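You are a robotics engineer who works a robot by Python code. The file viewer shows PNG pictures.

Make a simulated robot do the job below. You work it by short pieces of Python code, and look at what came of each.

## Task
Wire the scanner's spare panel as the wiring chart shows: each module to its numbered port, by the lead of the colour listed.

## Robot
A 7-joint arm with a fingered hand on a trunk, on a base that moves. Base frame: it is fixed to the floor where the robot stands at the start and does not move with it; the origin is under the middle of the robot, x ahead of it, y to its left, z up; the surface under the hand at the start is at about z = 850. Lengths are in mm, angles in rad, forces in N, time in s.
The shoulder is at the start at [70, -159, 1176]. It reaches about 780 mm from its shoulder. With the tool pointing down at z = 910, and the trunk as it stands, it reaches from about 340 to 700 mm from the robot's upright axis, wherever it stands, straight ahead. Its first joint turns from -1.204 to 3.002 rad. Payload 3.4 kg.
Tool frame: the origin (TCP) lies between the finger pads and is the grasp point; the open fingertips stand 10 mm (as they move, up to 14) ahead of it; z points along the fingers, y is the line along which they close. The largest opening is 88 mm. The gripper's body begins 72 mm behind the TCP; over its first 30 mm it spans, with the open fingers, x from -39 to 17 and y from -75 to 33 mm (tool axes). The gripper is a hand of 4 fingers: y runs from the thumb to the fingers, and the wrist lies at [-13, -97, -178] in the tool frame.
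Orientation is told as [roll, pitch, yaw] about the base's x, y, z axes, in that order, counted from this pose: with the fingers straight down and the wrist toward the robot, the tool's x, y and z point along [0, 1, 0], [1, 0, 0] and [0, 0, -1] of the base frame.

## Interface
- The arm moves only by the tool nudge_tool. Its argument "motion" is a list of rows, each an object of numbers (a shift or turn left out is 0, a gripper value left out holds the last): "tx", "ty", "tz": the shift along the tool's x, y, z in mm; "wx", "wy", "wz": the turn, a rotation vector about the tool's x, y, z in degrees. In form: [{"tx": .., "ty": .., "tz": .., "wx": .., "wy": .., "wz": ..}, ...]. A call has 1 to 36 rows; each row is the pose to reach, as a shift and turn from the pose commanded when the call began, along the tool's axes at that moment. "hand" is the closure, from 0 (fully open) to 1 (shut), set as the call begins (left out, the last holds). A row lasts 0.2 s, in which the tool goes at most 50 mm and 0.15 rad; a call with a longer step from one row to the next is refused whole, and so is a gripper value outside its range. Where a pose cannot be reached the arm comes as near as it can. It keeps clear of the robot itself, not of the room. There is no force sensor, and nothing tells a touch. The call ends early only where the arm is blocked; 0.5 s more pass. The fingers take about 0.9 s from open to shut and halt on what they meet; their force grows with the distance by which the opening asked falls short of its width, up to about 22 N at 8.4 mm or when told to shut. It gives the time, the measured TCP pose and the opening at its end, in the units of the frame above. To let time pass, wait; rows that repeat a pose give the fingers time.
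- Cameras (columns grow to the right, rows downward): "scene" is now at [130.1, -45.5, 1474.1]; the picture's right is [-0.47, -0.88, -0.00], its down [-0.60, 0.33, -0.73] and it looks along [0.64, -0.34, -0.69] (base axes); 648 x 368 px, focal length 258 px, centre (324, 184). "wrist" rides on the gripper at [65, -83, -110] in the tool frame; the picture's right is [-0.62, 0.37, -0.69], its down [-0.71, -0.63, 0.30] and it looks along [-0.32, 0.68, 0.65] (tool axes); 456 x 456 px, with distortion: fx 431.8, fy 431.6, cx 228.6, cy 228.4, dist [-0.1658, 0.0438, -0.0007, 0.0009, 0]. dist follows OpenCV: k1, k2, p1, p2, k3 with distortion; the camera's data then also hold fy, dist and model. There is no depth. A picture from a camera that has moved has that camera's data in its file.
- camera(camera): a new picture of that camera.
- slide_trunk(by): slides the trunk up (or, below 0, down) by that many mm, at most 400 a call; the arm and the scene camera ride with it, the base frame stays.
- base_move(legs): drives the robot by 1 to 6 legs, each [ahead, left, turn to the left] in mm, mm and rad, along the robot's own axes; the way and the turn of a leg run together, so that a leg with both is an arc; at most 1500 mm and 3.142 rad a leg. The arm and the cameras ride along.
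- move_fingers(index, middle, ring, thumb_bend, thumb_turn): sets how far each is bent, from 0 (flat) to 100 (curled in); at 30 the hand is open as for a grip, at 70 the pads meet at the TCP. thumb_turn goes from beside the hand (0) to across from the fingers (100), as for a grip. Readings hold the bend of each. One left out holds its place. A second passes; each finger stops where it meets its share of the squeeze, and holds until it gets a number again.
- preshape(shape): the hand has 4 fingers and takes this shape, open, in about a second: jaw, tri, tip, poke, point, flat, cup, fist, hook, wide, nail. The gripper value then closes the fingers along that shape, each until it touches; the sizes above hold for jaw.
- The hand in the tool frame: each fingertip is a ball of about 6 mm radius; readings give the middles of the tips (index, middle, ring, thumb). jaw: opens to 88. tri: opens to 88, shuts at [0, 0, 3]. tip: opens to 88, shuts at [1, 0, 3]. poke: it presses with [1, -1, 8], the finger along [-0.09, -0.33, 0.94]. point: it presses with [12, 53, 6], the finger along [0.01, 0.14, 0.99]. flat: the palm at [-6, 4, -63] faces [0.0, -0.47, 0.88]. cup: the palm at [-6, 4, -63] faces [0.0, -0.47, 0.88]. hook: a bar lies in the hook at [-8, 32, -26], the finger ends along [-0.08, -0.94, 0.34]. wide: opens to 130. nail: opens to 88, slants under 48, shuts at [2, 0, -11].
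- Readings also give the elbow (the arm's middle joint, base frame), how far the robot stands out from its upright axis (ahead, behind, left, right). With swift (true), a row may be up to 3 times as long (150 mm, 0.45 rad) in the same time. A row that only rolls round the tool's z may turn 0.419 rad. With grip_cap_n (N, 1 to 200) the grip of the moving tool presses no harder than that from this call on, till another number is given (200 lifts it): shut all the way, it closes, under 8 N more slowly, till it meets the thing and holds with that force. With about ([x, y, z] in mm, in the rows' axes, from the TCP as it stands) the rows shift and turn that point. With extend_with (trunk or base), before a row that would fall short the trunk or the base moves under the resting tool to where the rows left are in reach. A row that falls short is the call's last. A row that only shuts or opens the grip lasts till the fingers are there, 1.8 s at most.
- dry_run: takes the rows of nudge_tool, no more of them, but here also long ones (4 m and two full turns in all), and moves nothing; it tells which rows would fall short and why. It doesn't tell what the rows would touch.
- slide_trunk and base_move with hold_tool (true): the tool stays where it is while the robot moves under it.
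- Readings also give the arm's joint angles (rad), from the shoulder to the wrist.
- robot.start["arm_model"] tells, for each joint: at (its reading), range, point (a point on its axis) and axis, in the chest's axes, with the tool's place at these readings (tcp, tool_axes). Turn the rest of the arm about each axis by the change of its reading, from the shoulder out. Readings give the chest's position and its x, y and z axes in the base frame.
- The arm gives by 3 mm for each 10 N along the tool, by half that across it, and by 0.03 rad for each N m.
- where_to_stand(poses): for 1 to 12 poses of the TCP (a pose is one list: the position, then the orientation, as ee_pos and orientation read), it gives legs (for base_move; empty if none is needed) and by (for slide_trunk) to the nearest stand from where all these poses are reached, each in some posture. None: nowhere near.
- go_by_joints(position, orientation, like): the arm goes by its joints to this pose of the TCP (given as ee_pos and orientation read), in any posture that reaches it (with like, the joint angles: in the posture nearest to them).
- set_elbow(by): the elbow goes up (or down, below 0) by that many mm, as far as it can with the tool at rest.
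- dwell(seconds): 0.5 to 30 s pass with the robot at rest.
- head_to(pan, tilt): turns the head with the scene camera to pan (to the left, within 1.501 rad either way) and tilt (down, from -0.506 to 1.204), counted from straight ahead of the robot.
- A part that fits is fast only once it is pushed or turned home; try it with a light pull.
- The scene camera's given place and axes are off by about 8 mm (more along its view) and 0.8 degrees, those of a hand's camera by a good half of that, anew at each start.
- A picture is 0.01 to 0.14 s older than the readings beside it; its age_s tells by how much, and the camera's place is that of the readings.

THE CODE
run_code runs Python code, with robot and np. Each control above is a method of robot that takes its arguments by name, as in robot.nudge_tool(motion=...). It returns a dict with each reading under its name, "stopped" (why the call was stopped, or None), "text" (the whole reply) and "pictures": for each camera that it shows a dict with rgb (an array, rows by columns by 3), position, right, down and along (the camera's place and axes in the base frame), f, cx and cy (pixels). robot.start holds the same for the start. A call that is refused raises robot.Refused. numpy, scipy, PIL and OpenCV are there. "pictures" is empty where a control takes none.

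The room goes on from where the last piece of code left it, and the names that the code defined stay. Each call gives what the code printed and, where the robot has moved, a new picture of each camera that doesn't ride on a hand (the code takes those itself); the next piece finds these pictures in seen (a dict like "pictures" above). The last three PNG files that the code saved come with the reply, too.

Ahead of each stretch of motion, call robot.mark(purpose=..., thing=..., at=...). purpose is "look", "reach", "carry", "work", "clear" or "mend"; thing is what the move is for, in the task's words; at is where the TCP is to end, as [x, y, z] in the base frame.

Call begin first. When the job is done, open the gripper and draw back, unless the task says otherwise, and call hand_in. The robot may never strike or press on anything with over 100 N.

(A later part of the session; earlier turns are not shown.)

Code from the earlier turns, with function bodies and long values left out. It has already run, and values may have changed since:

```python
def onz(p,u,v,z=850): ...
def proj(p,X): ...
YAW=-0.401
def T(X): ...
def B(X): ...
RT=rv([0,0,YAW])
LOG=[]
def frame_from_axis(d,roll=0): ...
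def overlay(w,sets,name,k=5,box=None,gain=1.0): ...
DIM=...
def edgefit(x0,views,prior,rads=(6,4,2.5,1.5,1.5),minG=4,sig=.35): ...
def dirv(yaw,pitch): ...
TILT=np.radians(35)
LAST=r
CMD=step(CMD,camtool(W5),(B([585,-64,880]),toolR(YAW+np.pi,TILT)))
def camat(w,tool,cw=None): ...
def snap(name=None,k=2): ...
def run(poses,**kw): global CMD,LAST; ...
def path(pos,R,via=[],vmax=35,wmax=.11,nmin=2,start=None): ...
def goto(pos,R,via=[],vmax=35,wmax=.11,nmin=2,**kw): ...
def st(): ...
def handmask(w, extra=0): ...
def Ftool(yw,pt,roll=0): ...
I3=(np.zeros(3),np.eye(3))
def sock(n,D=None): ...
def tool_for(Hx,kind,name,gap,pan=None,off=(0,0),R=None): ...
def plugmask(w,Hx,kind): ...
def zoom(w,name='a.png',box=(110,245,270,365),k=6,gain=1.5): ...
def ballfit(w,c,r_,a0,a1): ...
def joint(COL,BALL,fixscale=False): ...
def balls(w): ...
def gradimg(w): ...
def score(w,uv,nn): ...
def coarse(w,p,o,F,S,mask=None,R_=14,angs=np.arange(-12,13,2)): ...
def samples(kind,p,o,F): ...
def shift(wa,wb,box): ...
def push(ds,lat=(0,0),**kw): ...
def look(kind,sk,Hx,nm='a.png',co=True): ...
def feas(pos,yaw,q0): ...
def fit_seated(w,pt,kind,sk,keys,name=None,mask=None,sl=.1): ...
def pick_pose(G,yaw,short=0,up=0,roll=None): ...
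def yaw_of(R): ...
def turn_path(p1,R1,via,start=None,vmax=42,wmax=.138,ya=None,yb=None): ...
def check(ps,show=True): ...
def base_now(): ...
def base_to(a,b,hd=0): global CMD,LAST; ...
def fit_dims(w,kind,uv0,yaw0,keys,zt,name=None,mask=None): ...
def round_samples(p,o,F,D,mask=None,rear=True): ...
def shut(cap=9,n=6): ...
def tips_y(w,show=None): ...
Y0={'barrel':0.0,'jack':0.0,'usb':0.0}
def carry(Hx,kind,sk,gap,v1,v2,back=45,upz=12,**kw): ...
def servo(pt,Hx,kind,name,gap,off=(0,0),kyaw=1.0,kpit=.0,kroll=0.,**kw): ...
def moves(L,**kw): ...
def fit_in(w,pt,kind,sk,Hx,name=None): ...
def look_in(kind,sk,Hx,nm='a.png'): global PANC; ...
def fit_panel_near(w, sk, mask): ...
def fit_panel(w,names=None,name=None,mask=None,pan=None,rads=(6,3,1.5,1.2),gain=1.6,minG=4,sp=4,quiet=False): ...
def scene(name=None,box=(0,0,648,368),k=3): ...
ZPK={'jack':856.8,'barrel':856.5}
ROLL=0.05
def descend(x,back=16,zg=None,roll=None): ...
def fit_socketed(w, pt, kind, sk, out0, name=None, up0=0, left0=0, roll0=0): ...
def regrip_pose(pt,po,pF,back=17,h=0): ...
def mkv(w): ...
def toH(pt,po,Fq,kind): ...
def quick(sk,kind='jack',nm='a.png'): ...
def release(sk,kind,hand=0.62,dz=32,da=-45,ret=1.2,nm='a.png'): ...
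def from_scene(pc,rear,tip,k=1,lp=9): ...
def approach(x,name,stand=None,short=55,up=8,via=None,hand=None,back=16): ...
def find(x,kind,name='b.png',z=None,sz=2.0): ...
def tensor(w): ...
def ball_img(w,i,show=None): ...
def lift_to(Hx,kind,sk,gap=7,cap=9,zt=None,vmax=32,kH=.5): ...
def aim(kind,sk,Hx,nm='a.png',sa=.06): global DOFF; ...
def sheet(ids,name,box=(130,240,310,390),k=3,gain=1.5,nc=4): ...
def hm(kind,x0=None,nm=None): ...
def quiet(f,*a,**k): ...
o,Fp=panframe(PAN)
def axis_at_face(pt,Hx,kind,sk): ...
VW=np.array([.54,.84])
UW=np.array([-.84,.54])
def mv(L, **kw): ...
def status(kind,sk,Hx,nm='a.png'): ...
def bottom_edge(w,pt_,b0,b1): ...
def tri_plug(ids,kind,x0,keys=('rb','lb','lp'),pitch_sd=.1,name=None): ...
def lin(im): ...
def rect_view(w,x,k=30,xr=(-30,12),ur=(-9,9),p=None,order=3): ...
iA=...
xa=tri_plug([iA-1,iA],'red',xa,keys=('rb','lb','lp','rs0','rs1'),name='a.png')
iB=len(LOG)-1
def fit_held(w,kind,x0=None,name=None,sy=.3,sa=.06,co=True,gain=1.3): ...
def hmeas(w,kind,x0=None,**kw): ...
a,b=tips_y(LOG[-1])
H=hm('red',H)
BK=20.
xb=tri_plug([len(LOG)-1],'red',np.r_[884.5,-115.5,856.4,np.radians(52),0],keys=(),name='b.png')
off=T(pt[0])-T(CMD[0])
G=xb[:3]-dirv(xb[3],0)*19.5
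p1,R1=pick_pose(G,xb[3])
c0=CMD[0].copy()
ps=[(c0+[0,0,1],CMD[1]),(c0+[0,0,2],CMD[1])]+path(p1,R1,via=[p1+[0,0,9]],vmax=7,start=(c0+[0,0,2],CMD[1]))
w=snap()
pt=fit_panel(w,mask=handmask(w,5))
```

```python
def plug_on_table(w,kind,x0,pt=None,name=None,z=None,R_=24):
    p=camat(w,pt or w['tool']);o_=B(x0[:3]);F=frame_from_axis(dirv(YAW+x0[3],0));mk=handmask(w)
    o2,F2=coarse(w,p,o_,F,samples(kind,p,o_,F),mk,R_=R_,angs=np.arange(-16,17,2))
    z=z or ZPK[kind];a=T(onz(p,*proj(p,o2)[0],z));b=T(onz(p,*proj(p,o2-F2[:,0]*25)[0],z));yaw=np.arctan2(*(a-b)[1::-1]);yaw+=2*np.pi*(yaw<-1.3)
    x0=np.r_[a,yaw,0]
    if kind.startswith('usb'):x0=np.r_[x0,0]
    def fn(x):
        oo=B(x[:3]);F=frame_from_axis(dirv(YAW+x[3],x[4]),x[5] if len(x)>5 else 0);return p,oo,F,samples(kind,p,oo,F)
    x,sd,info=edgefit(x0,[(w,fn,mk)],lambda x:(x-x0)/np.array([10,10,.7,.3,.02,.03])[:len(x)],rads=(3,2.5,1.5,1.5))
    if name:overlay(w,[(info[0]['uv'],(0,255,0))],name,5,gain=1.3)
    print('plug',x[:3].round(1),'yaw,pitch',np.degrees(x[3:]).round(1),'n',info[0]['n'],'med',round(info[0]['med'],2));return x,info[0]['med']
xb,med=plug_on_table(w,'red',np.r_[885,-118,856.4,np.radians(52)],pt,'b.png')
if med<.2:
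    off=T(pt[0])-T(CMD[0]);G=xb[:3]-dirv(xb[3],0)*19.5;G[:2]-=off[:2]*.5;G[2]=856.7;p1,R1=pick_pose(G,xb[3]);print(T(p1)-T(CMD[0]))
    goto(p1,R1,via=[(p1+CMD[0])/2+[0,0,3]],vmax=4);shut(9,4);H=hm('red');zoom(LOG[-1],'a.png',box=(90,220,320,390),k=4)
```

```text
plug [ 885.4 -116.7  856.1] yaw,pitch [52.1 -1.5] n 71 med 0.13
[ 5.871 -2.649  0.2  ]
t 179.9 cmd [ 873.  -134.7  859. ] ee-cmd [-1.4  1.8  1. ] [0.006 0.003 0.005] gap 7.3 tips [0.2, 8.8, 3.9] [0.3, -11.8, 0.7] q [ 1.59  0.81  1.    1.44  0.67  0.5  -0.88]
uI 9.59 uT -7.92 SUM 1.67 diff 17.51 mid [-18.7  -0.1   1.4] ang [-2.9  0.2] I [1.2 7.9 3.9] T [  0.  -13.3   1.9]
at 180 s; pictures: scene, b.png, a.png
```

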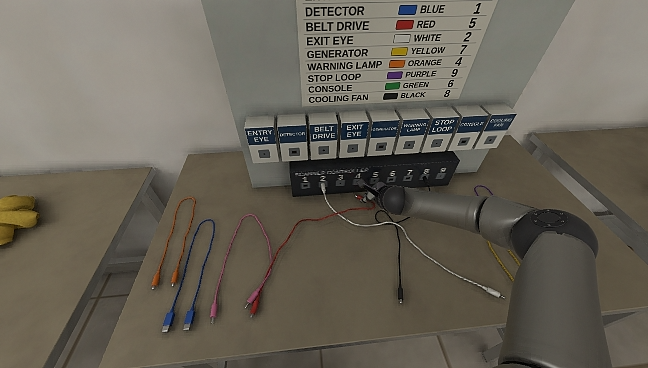

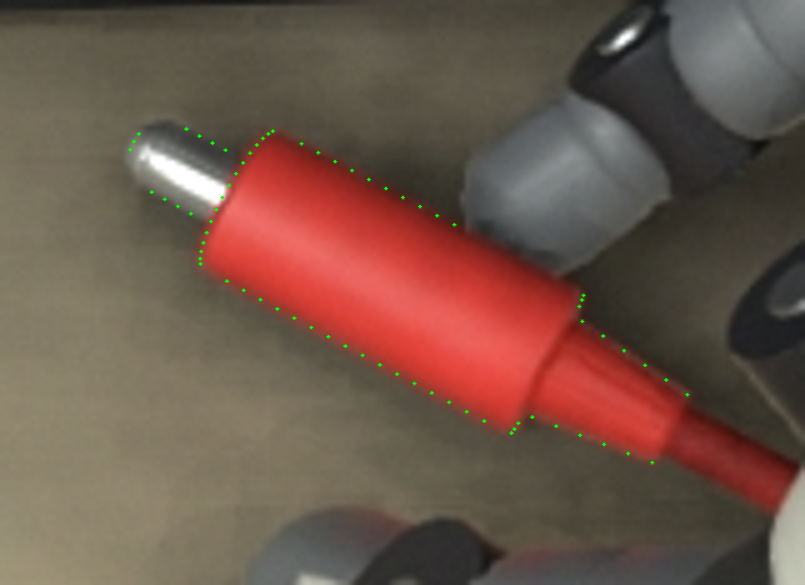

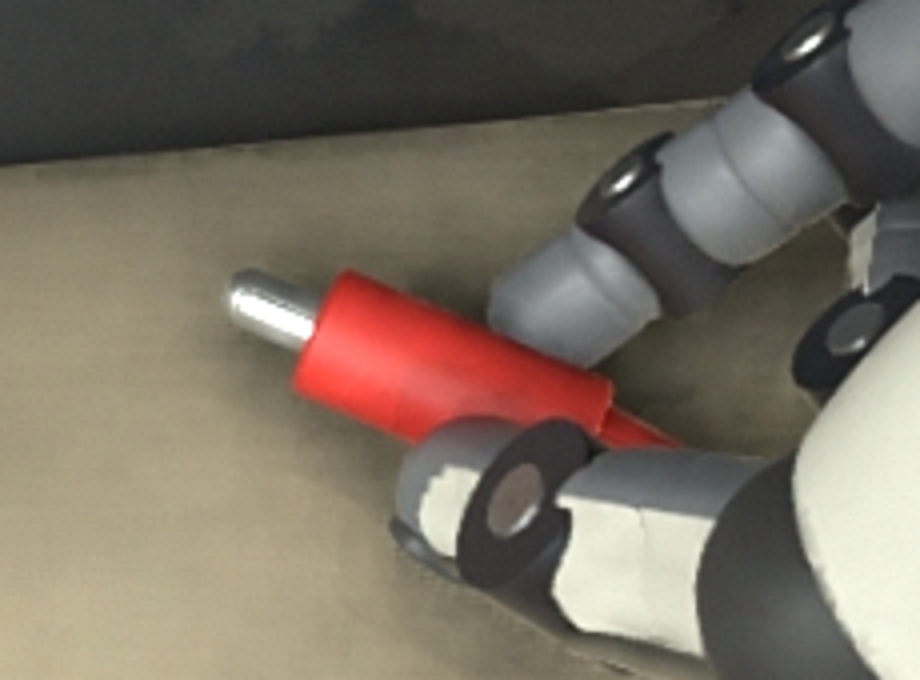

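```python
def report(w,kind,x,pt_):
    a,b=tips_y(w);Ft=Ftool(*x[3:]);d=RT.T@pt_[1]@Ft[:,0];fr=T(pt_[0]+pt_[1]@x[:3]);mid=T(pt_[0]+pt_[1]@(a+b)/2)
    print('front',fr.round(2),'pitch',np.degrees(np.arcsin(d[2])).round(1),'tip z',(fr[2]+d[2]*DIM[kind]['lp']).round(2),'mid z',mid[2].round(2))
iR=len(LOG)-1;pt=fit_panel(LOG[-1],mask=handmask(LOG[-1],5));report(LOG[-1],'red',H,pt);HR=H.copy()
c0=CMD[0].copy();robot.mark(purpose='carry',thing='red plug to port 5',at=tool_for(H,'red','p5',7)[0].tolist())
run([(c0+[0,0,z],CMD[1]) for z in (1,2.5,5,8)]);st();H=hm('red',H);zoom(LOG[-1],'a.png',box=(90,220,320,390),k=4)
```

```text
panel p3 p6 tool corr [0.75 0.74 0.45] [-0.001  0.002 -0.   ] sd [0.08 0.03 0.07] n,med (118, 0.17)
front [ 882.87 -114.36  856.52] pitch -0.1 tip z 856.5 mid z 857.96
t 181.2 cmd [ 873.  -134.7  867. ] ee-cmd [-0.2 -0.1 -0.2] [0.002 0.004 0.004] gap 7.5 tips [0.2, 8.8, 3.9] [0.3, -11.8, 0.7] q [ 1.61  0.81  0.99  1.46  0.7   0.51 -0.9 ]
uI 9.63 uT -7.56 SUM 2.07 diff 17.18 mid [-18.7  -0.3   1.4] ang [-3.3 -1.8] I [1.2 7.9 3.9] T [  0.1 -12.9   1.9]
at 181 s; pictures: scene, a.png
```

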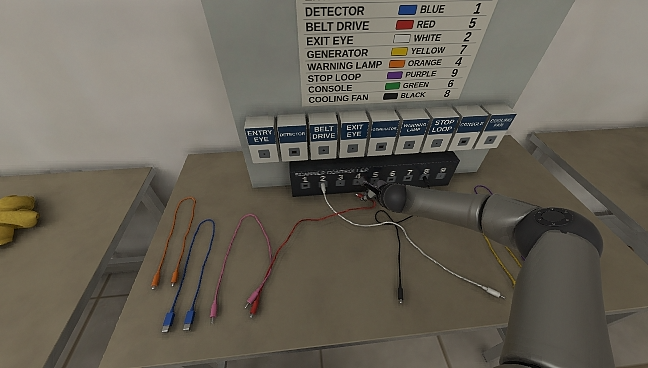

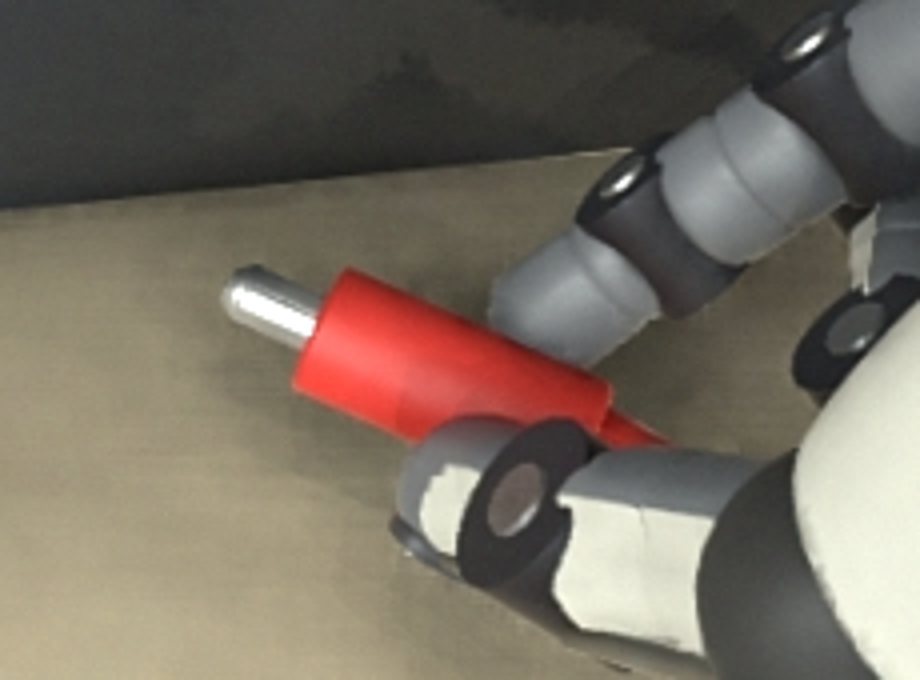

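```python
Hm=H.copy();Hm[4]=TILT-.02
p1,R1=tool_for(Hm,'red','p5',5);c0=CMD[0].copy()
ps=turn_path(p1,R1,[c0+Fp@[-8,0,20],p1+Fp@[-25,0,0],p1+Fp@[-10,0,0]],vmax=16,wmax=.085)
if check(ps):
    run(ps);st()
    H,pt=status('red','p5',H)
```

```text
14 rows; every row is in reach | model end q [ 1.58  0.57  1.15  1.34  0.84  1.43 -0.32] margin 0.58
t 184.5 cmd [ 870.5 -170.4  904.4] ee-cmd [-0.8 -0.1  1.3] [-0.003  0.003  0.001] gap 7.4 tips [0.2, 8.8, 3.9] [0.3, -11.8, 0.7] q [ 1.59  0.57  1.14  1.35  0.84  1.44 -0.32]
t 184.5 depth -5.4 view -0.03 perp -0.16 ang [0.7 1.5] | SUM 2.14 diff 17.08 back 19.0 | lag [-0.5  0.5  0.5] mid vs axis [0.1 1.7] I [1.2 7.9 3.9] T [ -0.1 -12.8   1.8]
at 185 s; pictures: scene, a.png
```

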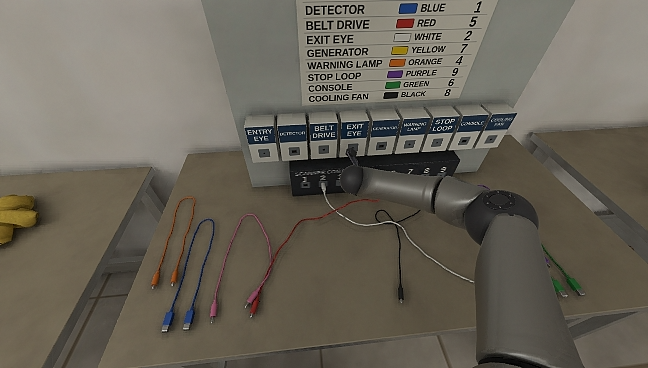

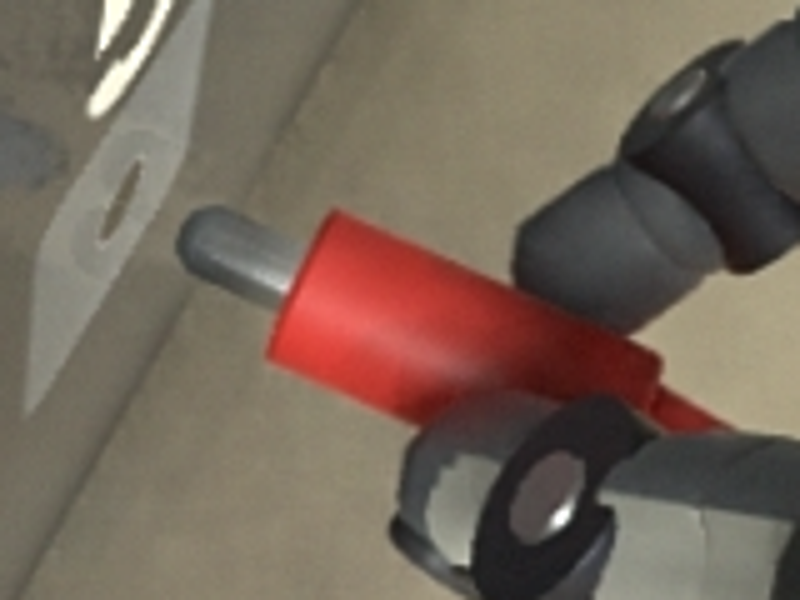

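```python
robot.mark(purpose='work',thing='red plug into port 5',at=tool_for(H,'red','p5',-9.1)[0].tolist())
mv([(3,-.25,.15),(5.5,-.25,.15),(7.0,-.25,.15)]);H,pt=status('red','p5',H)
```

```text
t 185.5 depth 0.1 view -1.02 perp -0.17 ang [-1.1 -0.6] | SUM 2.12 diff 17.07 back 18.7 | lag [-1.7  1.   0.7] mid vs axis [0.4 1.8] I [1.2 7.9 3.9] T [ -0.1 -12.8   1.8]
at 185 s; pictures: scene, a.png
```

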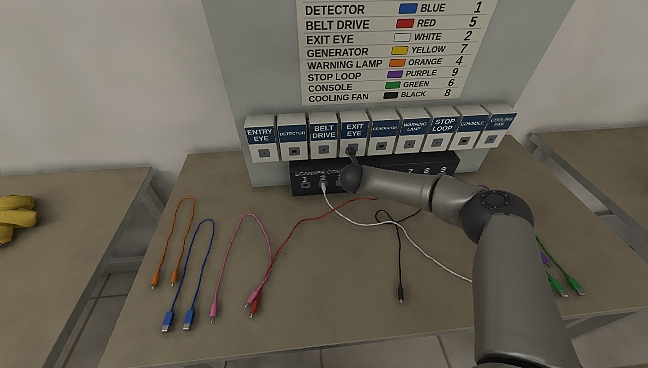

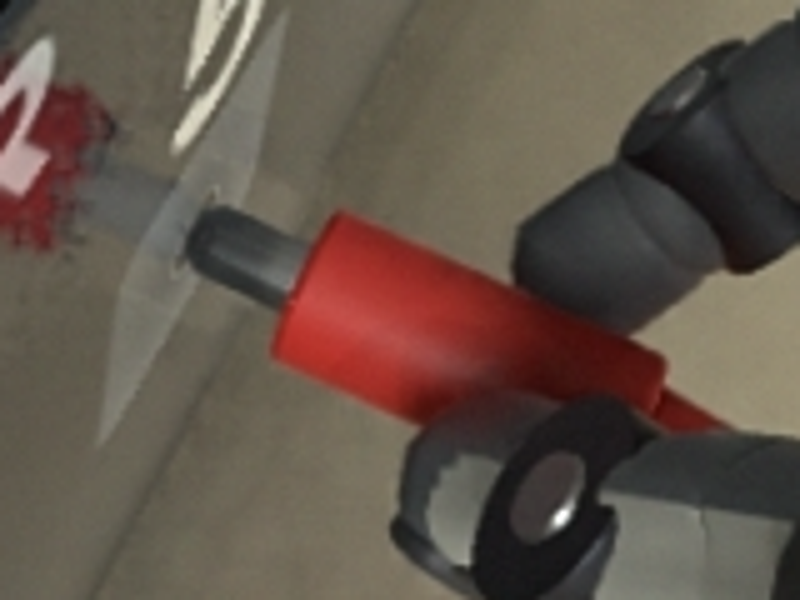

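```python
def fit_ref(w,kind,x0,yaw,y0=-.1,sa=.004,sy=.1,quietly=True):
    p=camat(w,I3);a,b=tips_y(w);mid=(a+b)/2;mk=handmask(w,-1.0)
    def fn(x):
        F=Ftool(*x[3:]);return p,x[:3],F,samples(kind,p,x[:3],F)
    def prior(x):
        F=Ftool(*x[3:]);e=F.T@(mid-x[:3]);return np.r_[(e[1]-y0)/sy,(x[3]-yaw)/sa,(x[4]-x0[4])/.12,(x[5:]-x0[5:])/.1]
    x,sd,info=edgefit(x0,[(w,fn,mk)],prior,rads=(2,1.5,1.5));return x,Ftool(*x[3:]).T@(mid-x[:3]),info[0]
for i in range(iR,len(LOG)):
    w=LOG[i];x0=quiet(fit_held,w,'red',HR);x,e,inf=fit_ref(w,'red',x0,HR[3]);tip=x[:3]+Ftool(*x[3:])[:,0]*9.1
    s=''
    if w['r']['t']>182:
        pt_=quiet(fit_panel_near,w,'p5',plugmask(w,x,'red'));r_=axis_at_face(pt_,x,'red','p5');s='depth %.2f view %.2f perp %.2f'%r_[:3]+str(r_[3].round(1))+str(w['pn'])
        w['tool']=pt_;pt2=quiet(fit_panel,w,mask=plugmask(w,x,'red'),names=['p4','p5','p6'],rads=(1.5,1.2),minG=2);r_=axis_at_face(pt2,x,'red','p5');s+=' | near: depth %.2f view %.2f perp %.2f'%r_[:3]
    print(i,w['r']['t'],'tip',tip.round(2),'ang',np.degrees([x[3],x[4]-TILT]).round(1),'mid',e.round(2),s)
sheet([len(LOG)-2,len(LOG)-1,83,85],'a.png',box=(115,258,195,338),k=7,nc=2,gain=2.0)
```

```text
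94 179.9 tip [22.5  -4.23 20.04] ang [-2.9  0.3] mid [-18.7   -0.12   1.35] 
95 181.2 tip [22.83 -4.1  19.76] ang [-3.  -1.3] mid [-18.73  -0.16   1.68] 
96 184.5 tip [22.71 -3.93 20.  ] ang [-3.  -1.4] mid [-18.88  -0.05   2.02] depth -5.49 view -0.23 perp -0.12[-0.3  0.2](242, 0.09) | near: depth -5.50 view -0.14 perp -0.10
97 185.5 tip [22.62 -3.84 19.72] ang [-2.9 -1.7] mid [-18.64  -0.03   1.95] depth 0.04 view 0.13 perp -0.18[-0.4  0.4](230, 0.15) | near: depth -0.05 view 0.68 perp -0.13
at 185 s; pictures: a.png
```

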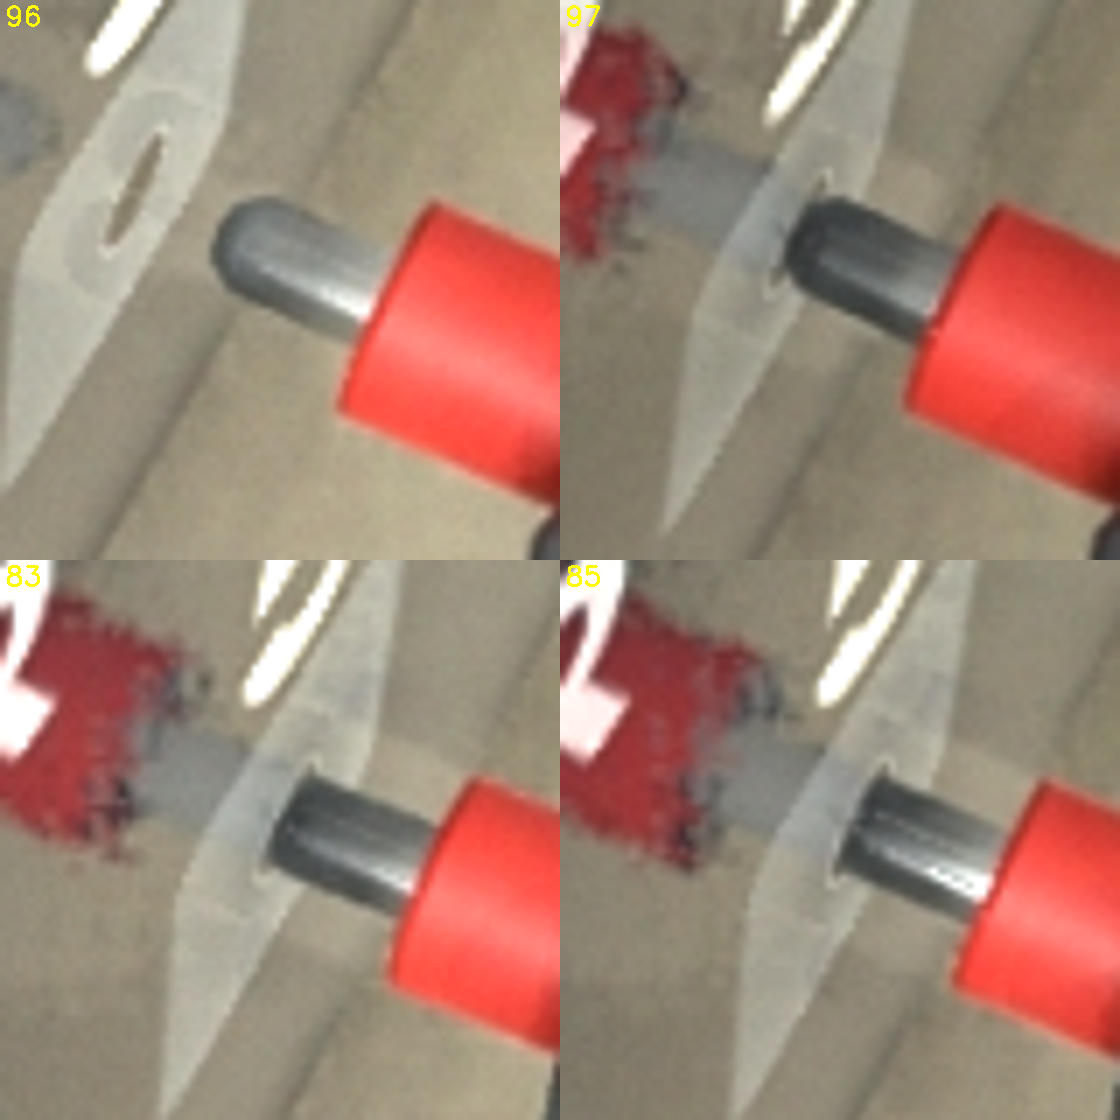

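```python
def status(kind,sk,Hx,nm='a.png',yaw=None,y0=-.45):
    w=snap();x,uI,uT,e,a,b=hmeas(w,kind,Hx);pt_=quiet(fit_panel_near,w,sk,plugmask(w,x,kind));dp,av,au,dd,c=axis_at_face(pt_,x,kind,sk)
    mid=Fp.T@(pt_[0]+pt_[1]@(a+b)/2-o)-sock(sk)
    print('t',LAST['t'],'depth %.1f view %.2f perp %.2f'%(dp,av,au),'ang',dd.round(1),'| SUM %.2f diff %.2f'%(uI+uT,uI-uT),'back %.1f'%-e[0],'| lag',(Fp.T@(pt_[0]-CMD[0])).round(1),'mid vs axis',mid[1:].round(1),'I',a.round(1),'T',b.round(1))
    if yaw is not None:
        x2,e2,_=fit_ref(w,kind,x,yaw,y0);r_=axis_at_face(pt_,x2,kind,sk);print('   ref: depth %.2f view %.2f perp %.2f'%r_[:3],r_[3].round(1),'in hand',np.degrees([x2[3],x2[4]-TILT]).round(1),e2.round(2))
    if nm:zoom(w,nm,k=5)
    return x,pt_
mv([(-2.2,0,0),(-2.4,-1.3,.1),(-1,-1.3,.1),(.8,-1.3,.1)]);H,pt=status('red','p5',H,yaw=HR[3])
```

```text
t 186.5 depth 0.2 view -1.60 perp -0.11 ang [-0.1 -0.3] | SUM 2.14 diff 17.08 back 18.4 | lag [-2.1  1.   1.2] mid vs axis [-0.4  1.2] I [1.2 7.9 3.9] T [ -0.1 -12.8   1.8]
   ref: depth 0.07 view -0.47 perp -0.10 [-0.3 -0.5] in hand [-2.9 -0.8] [-18.27  -0.39   1.41]
at 187 s; pictures: scene, a.png
```

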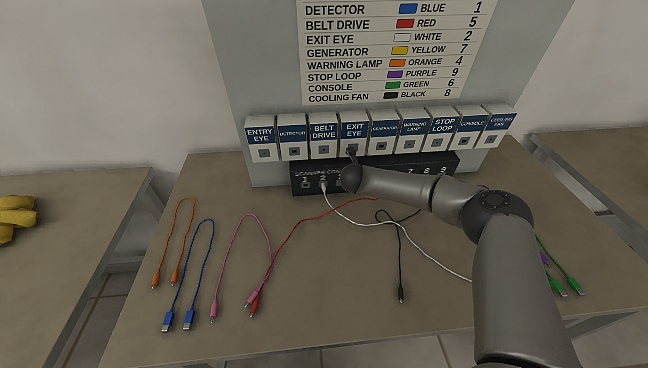

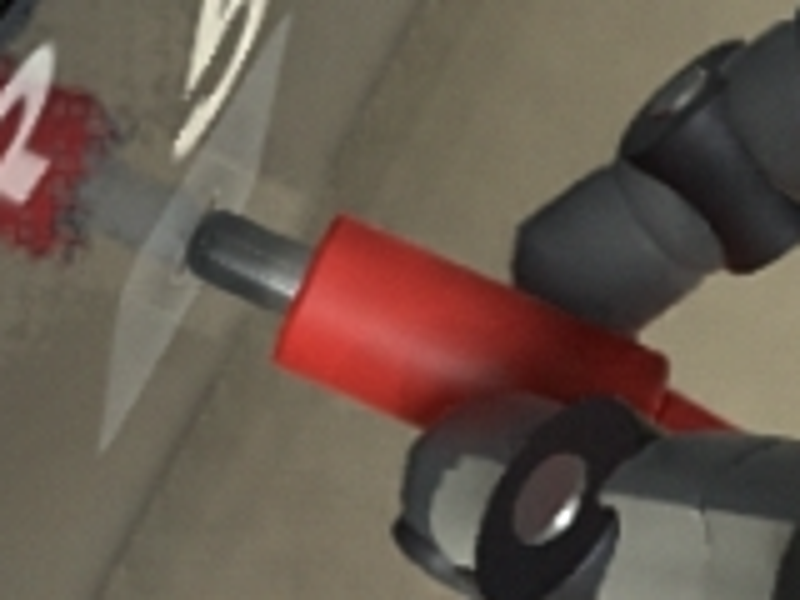

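```python
DIM['jack'].update(rb=5.85,lb=26.0);DIM['barrel'].update(rb=5.85,lb=26.0)
n=len(LOG)
for ids,k,sk,bk in (([24,25,26,27,28,29],'barrel','p8',16),([35,36,42,43,47,48,49,51,54,55],'jack','p2',16),([70,82,83,85],'red','p5',16),([96,97,98],'red','p5',19)):
    x=None;BK=bk
    for i in ids:
        w=LOG[i];x,uI,uT,e,a,b=hmeas(w,k,x);pt_=quiet(fit_panel_near,w,sk,plugmask(w,x,k));dp,av,au,dd,c=axis_at_face(pt_,x,k,sk)
        x2=quiet(fit_held,w,k,x,sy=5,co=False);r2=axis_at_face(pt_,x2,k,sk);e2=Ftool(*x2[3:]).T@((a+b)/2-x2[:3])
        mid=Fp.T@(pt_[0]+pt_[1]@(a+b)/2-o)-sock(sk)
        print(i,'depth %.1f view %.2f perp %.2f'%(dp,av,au),'vang %.1f pang %.1f'%(dd@VW,dd@UW),'| size-only view %.2f vang %.1f Y %.2f'%(r2[1],r2[3]@VW,e2[1]),'| mid view %.2f'%(mid[1:]@VW),'SUM %.2f back %.1f'%(uI+uT,-e[0]),'lag %.1f'%(Fp.T@(pt_[0]-w['cmd'][0]))[0])
    print()
BK=19
```

```text
24 depth -0.9 view -0.71 perp -0.37 vang -1.3 pang -0.3 | size-only view -0.98 vang -0.4 Y 0.68 | mid view 1.13 SUM 0.82 back 15.8 lag 0.5
25 depth 1.8 view -1.27 perp 0.03 vang 2.6 pang -2.8 | size-only view -1.44 vang 3.0 Y 0.43 | mid view -0.44 SUM 1.75 back 15.5 lag -1.0
26 depth 3.3 view -1.19 perp 0.01 vang 1.0 pang -1.4 | size-only view -1.42 vang 0.9 Y 0.13 | mid view 0.80 SUM 2.87 back 14.9 lag -2.5
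27 depth 4.3 view -0.86 perp -0.08 vang 6.3 pang -1.0 | size-only view -1.61 vang 6.3 Y 0.54 | mid view -0.33 SUM 2.84 back 13.6 lag -6.6
28 depth 8.7 view -0.38 perp -0.15 vang 1.1 pang 1.6 | size-only view 0.73 vang 0.1 Y -0.89 | mid view 1.52 SUM 3.09 back 14.2 lag -2.6
29 depth 9.0 view -0.91 perp -0.14 vang -0.5 pang 2.4 | size-only view 0.38 vang -1.5 Y -1.08 | mid view 1.47 SUM 3.25 back 15.2 lag 0.9

35 depth -1.6 view 0.20 perp 0.29 vang 7.2 pang 3.6 | size-only view 0.20 vang 7.2 Y -0.02 | mid view -0.83 SUM 3.54 back 15.4 lag -0.7
36 depth 1.5 view 5.32 perp 0.18 vang 12.9 pang 2.4 | size-only view 7.38 vang 13.1 Y -1.33 | mid view 1.85 SUM 4.09 back 14.7 lag -1.8
42 depth -2.2 view 7.12 perp 0.66 vang 13.9 pang 0.9 | size-only view 9.32 vang 14.7 Y -1.23 | mid view 2.06 SUM 3.16 back 15.0 lag -0.1
43 depth 1.3 view 9.12 perp -0.08 vang 17.7 pang 0.3 | size-only view 9.79 vang 18.2 Y -0.31 | mid view 3.22 SUM 3.32 back 14.5 lag -0.8
47 depth 4.4 view 5.08 perp -0.33 vang 14.8 pang 2.7 | size-only view 6.66 vang 13.2 Y -1.60 | mid view -1.60 SUM 0.86 back 16.6 lag 0.1
48 depth 6.1 view 4.49 perp 1.00 vang 15.3 pang 2.7 | size-only view 5.25 vang 15.2 Y -0.64 | mid view 0.00 SUM 2.68 back 15.4 lag -2.9
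49 depth 7.6 view 6.42 perp 0.01 vang 16.7 pang -0.7 | size-only view 7.55 vang 16.5 Y -0.79 | mid view 0.82 SUM 1.20 back 15.1 lag -4.7
51 depth 8.2 view 6.60 perp -0.38 vang 18.1 pang -1.6 | size-only view 7.24 vang 18.6 Y -0.28 | mid view 0.92 SUM 0.94 back 14.4 lag -7.0
54 depth 12.5 view 2.86 perp -0.67 vang 16.0 pang -0.7 | size-only view 4.65 vang 15.3 Y -1.30 | mid view -1.16 SUM 1.13 back 14.7 lag -4.2
55 depth 12.6 view 3.48 perp 0.05 vang 16.0 pang -0.1 | size-only view 5.69 vang 14.8 Y -1.68 | mid view -0.55 SUM 1.51 back 15.8 lag -0.2

70 depth -1.4 view 0.22 perp 0.14 vang -1.4 pang -0.6 | size-only view 0.11 vang -1.4 Y 0.08 | mid view 2.75 SUM 2.47 back 14.7 lag -0.8
82 depth -0.9 view 0.12 perp -0.49 vang 2.8 pang 1.1 | size-only view -0.77 vang 3.3 Y 0.94 | mid view 1.63 SUM 2.82 back 17.7 lag -1.3
83 depth 0.7 view -1.80 perp -0.15 vang -1.0 pang -0.9 | size-only view -2.17 vang -0.4 Y 0.71 | mid view 2.06 SUM 3.56 back 17.2 lag -2.3
85 depth 1.1 view -1.10 perp -0.14 vang 3.6 pang 0.4 | size-only view -1.57 vang 4.2 Y 0.45 | mid view 0.70 SUM 4.07 back 16.7 lag -1.9

96 depth -5.4 view -0.32 perp -0.17 vang 0.9 pang 0.2 | size-only view -0.30 vang 1.8 Y 0.52 | mid view 1.48 SUM 2.15 back 18.9 lag -0.5
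97 depth 0.1 view -1.21 perp -0.18 vang -1.3 pang 0.5 | size-only view -1.61 vang -0.9 Y 0.58 | mid view 1.58 SUM 2.12 back 18.7 lag -1.7
98 depth 0.2 view -1.57 perp -0.11 vang -0.3 pang -0.1 | size-only view -2.05 vang 0.0 Y 0.63 | mid view 0.80 SUM 2.13 back 18.4 lag -2.1
at 187 s; pictures: none, as the robot has not moved
```

```python
DIM['jack'].update(rb=6.0,lb=25.65);DIM['barrel'].update(rb=5.8,lb=25.9)
mv([(.7,0,0),(1.3,0,0)]);H,pt=status('red','p5',H,yaw=HR[3])
```

```text
t 187.5 depth 1.2 view -1.38 perp -0.05 ang [1.6 0.6] | SUM 2.33 diff 17.00 back 18.3 | lag [-1.9  0.5  1.1] mid vs axis [-1.1  1.2] I [1.  8.1 3.8] T [ -0.5 -12.4   1.5]
   ref: depth 0.95 view -1.61 perp -0.00 [-0.2 -2. ] in hand [-3.   0.7] [-18.1   -0.4    1.66]
at 188 s; pictures: scene, a.png
```

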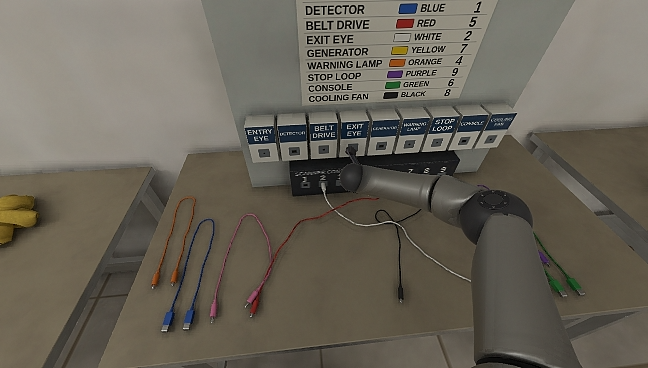

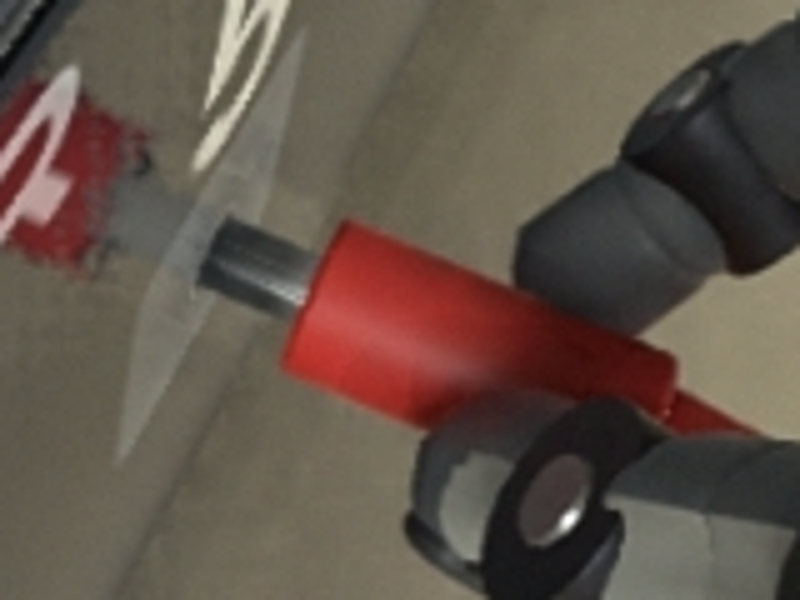

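```python
moves([(1.1,.4,-.1),(2.3,.7,-.2)]);H,pt=status('red','p5',H)
```

```text
t 188.6 depth 2.2 view -0.95 perp -0.07 ang [2.5 4.3] | SUM 2.86 diff 16.24 back 17.4 | lag [-2.3  0.3  0.8] mid vs axis [-1.1  0.7] I [0.9 8.2 3.7] T [ -0.6 -11.6   1.4]
at 189 s; pictures: scene, a.png
```

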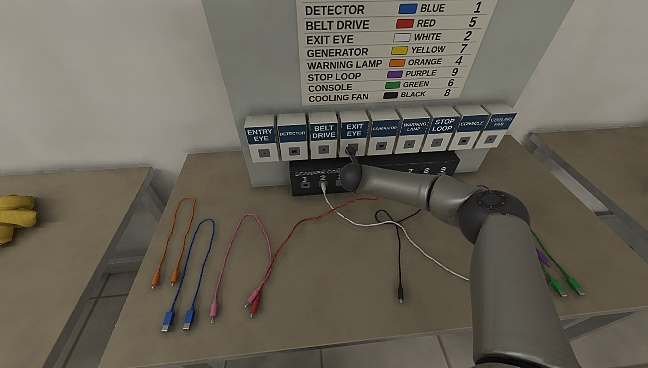

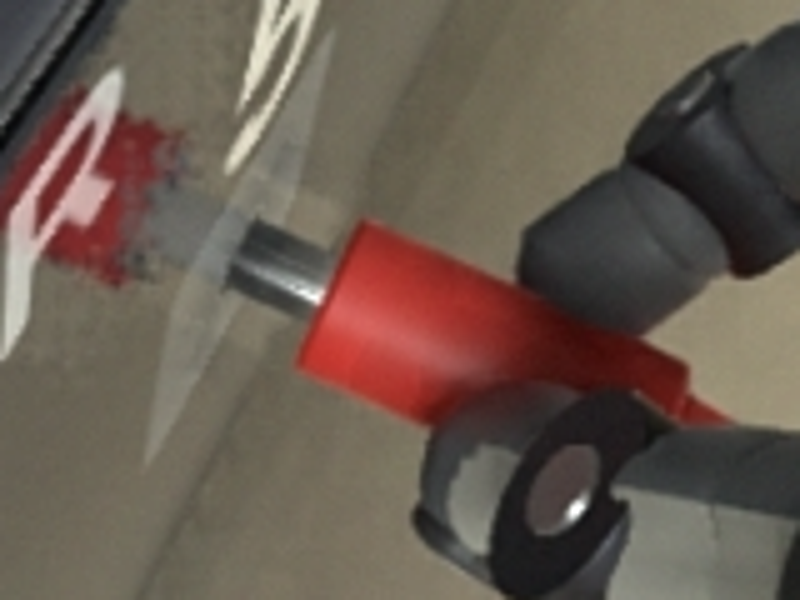

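```python
moves([(.3,.7,.6),(1.6,1.0,.7)]);H,pt=status('red','p5',H)
```

```text
t 189.4 depth 2.5 view -0.72 perp -0.07 ang [1.3 1.9] | SUM 2.93 diff 16.29 back 17.1 | lag [-3.  -0.   1.3] mid vs axis [-0.6  1.9] I [0.7 8.3 3.6] T [ -0.9 -11.5   1.3]
at 189 s; pictures: scene, a.png
```

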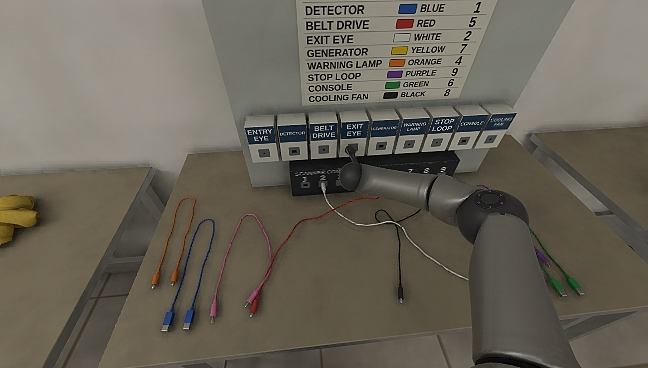

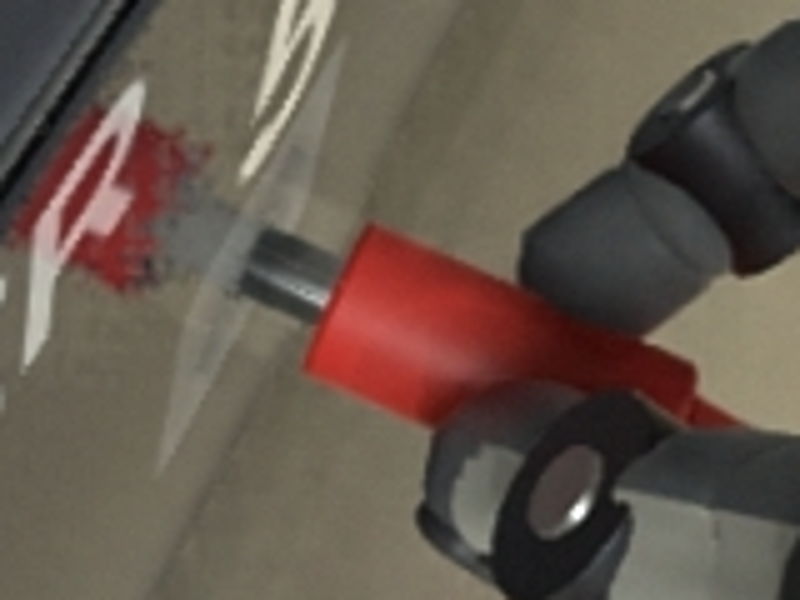

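```python
moves([(1,.2,-.2),(2,.4,-.4)]);H,pt=status('red','p5',H)
```

```text
t 190.1 depth 3.5 view -0.91 perp 0.04 ang [1.6 1.6] | SUM 2.55 diff 16.53 back 16.7 | lag [-3.6 -0.7  1.5] mid vs axis [-0.7  1.7] I [0.7 8.3 3.6] T [ -1.  -11.7   1.2]
at 190 s; pictures: scene, a.png
```

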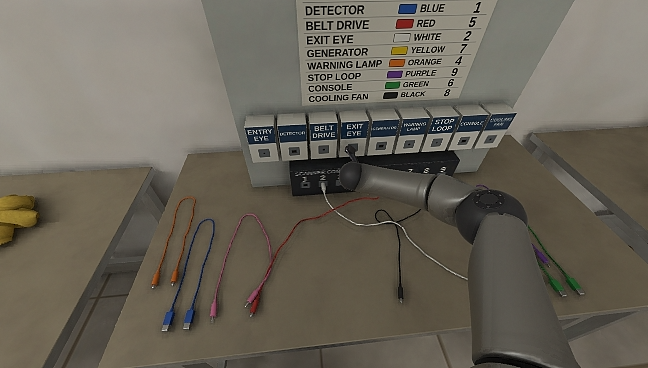

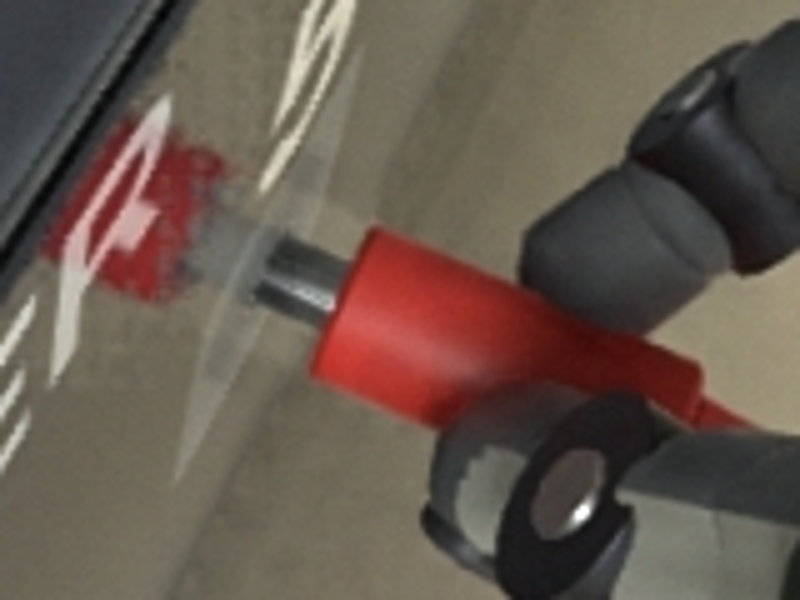

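```python
moves([(1.5,.3,-.3),(3,.6,-.6)]);H,pt=status('red','p5',H)
```

```text
t 190.7 depth 4.1 view -0.37 perp -0.09 ang [0.8 3.2] | SUM 2.69 diff 16.35 back 16.1 | lag [-5.2 -0.7  1.8] mid vs axis [-0.2  1.4] I [0.7 8.3 3.6] T [ -1.2 -11.6   1. ]
at 191 s; pictures: scene, a.png
```

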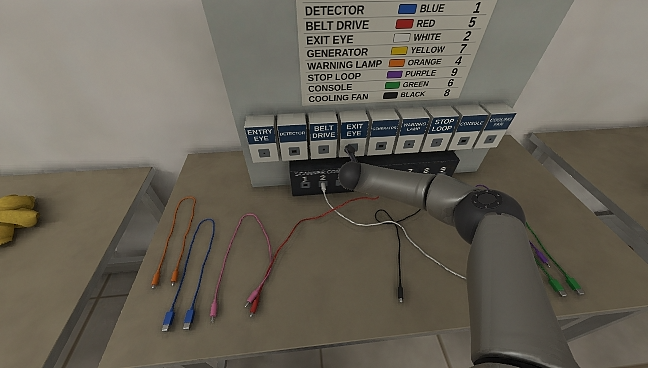

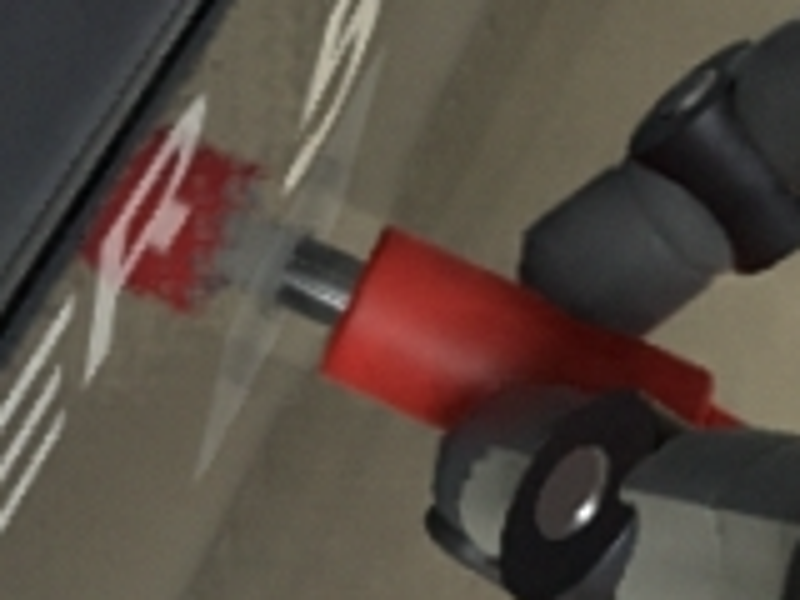

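```python
moves([(.7,.4,1.0),(1.5,.2,-.3)]);H,pt=status('red','p5',H)
```

```text
t 191.7 depth 4.6 view -2.57 perp -0.27 ang [-1.6  5.2] | SUM 7.87 diff 12.37 back 10.4 | lag [-2.1 -0.7  4.4] mid vs axis [-0.8  3.7] I [0.8 6.7 3.6] T [ 0.5 -8.4  2.2]
at 192 s; pictures: scene, a.png
```

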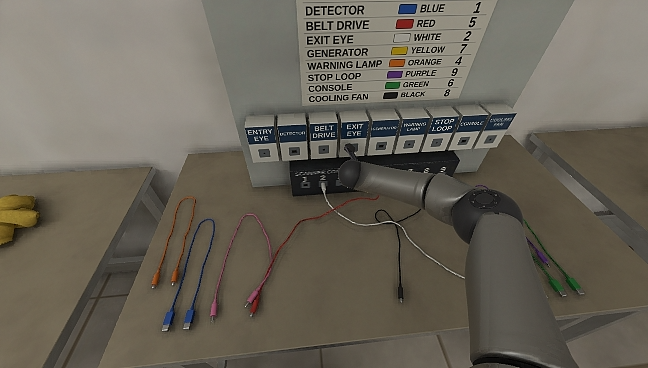

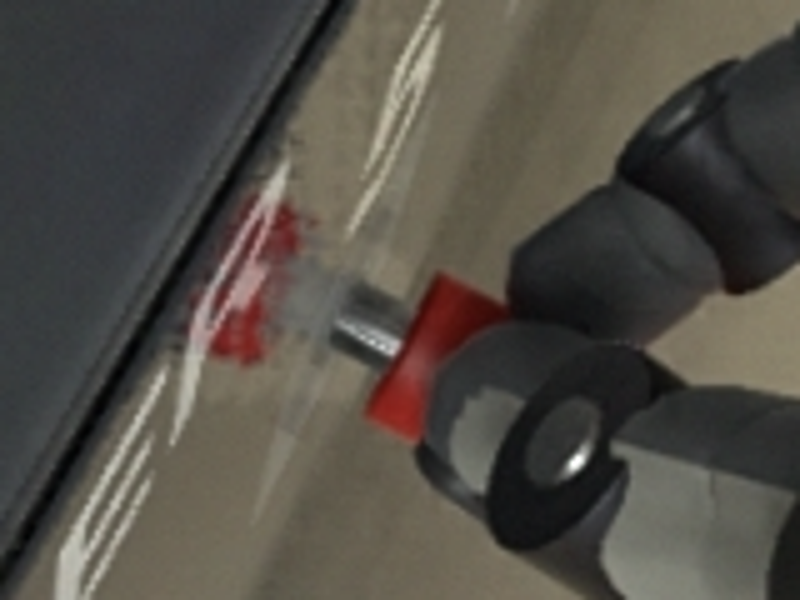

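```python
robot.mark(purpose='mend',thing='red plug in port 5, grip anew',at=(CMD[0]+Fp@[-10,0,-2]).tolist())
moves([(-1.5,0,0),(-5,0,-.5),(-10,0,-2)],hand=0.76);st()
w=snap();pt=fit_panel(w,mask=handmask(w,5),rads=(4,3,1.5,1.2));xs,(po,pF)=fit_socketed(w,pt,'red','p5',4.7,'a.png',up0=.08)
print('need',(Fp.T@regrip_pose(pt,po,pF,18,0)).round(1))
```

```text
t 193.0 cmd [ 880.  -168.6  900.5] ee-cmd [1.2 0.8 1.3] [-0.002  0.001  0.002] gap 19.4 tips [0.5, 17.9, 4.2] [0.5, -16.9, 3.0] q [ 1.58  0.53  1.14  1.28  0.85  1.41 -0.34]
panel p4 p9 tool corr [-0.4   1.2  -0.01] [-0.001  0.001  0.001] sd [0.06 0.2  0.37] n,med (233, 0.15)
socketed out 4.7 axis left,up [0.7 7.3] sd [0.8 1.2] off [ 0.25 -0.25] 54 0.13
need [ 1.2 -1.3 -0.6]
at 193 s; pictures: scene, a.png
```

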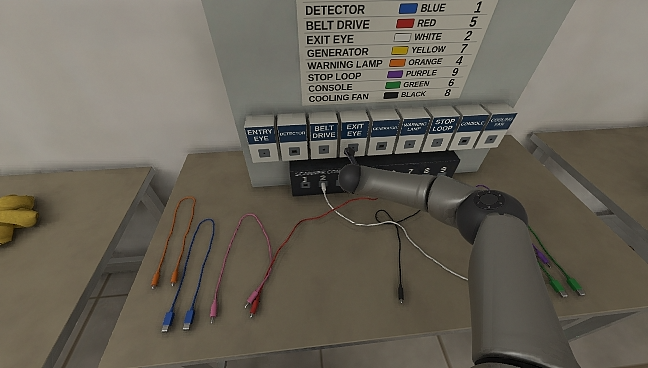

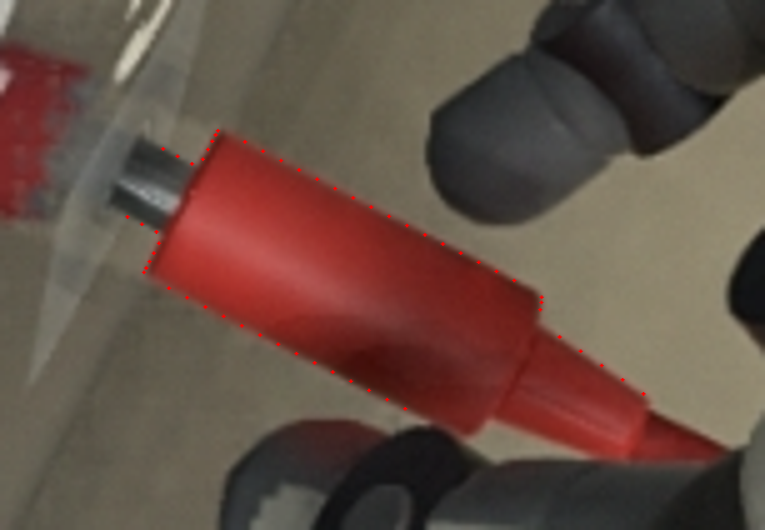

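```python
moves([(1.2,-1.3,-1.2)]);run([CMD]*5,hand=1.0,grip_cap_n=200);BK=18;H=toH(pt,po,pF,'red');H[:3]=np.array([.5,-1,3])+Ftool(*H[3:])[:,0]*18;H,pt=status('red','p5',H)
```

```text
t 195.6 depth 4.1 view 0.35 perp -0.04 ang [3.9 6.6] | SUM -1.92 diff 15.14 back 18.5 | lag [-0.3  1.5  0.2] mid vs axis [-1.1 -3.7] I [0.8 9.7 3.6] T [-0.3 -9.1  1.6]
at 196 s; pictures: scene, a.png
```

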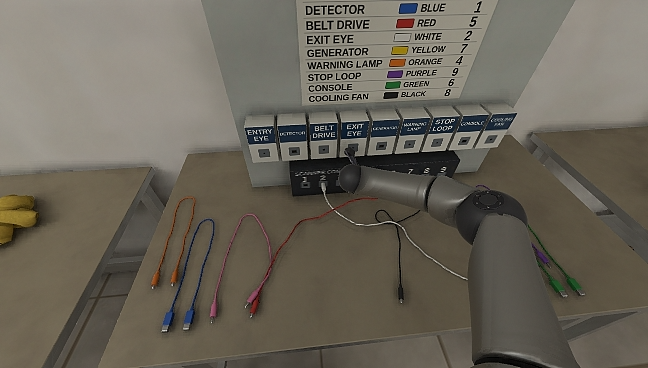

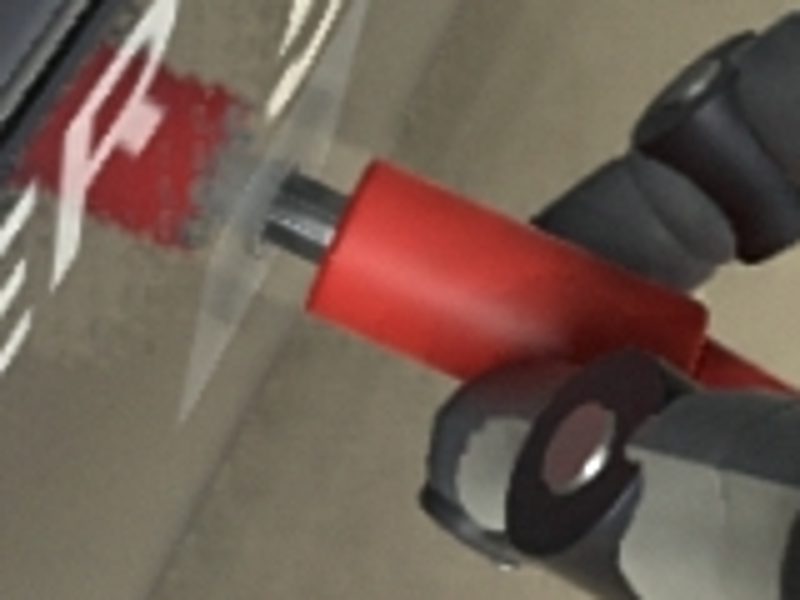

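```python
robot.mark(purpose='work',thing='red plug home in port 5',at=(CMD[0]+Fp@[7,2,1]).tolist())
moves([(1.5,.8,1.2),(4,1.5,1.0),(7,2.2,.8)]);H,pt=status('red','p5',H)
```

```text
t 196.6 depth 4.3 view 0.09 perp 0.07 ang [3.2 4.1] | SUM -1.71 diff 15.16 back 17.4 | lag [-5.6 -0.7  0.4] mid vs axis [-1.1 -2.7] I [0.8 9.8 3.7] T [-1.2 -9.   1. ]
at 197 s; pictures: scene, a.png
```

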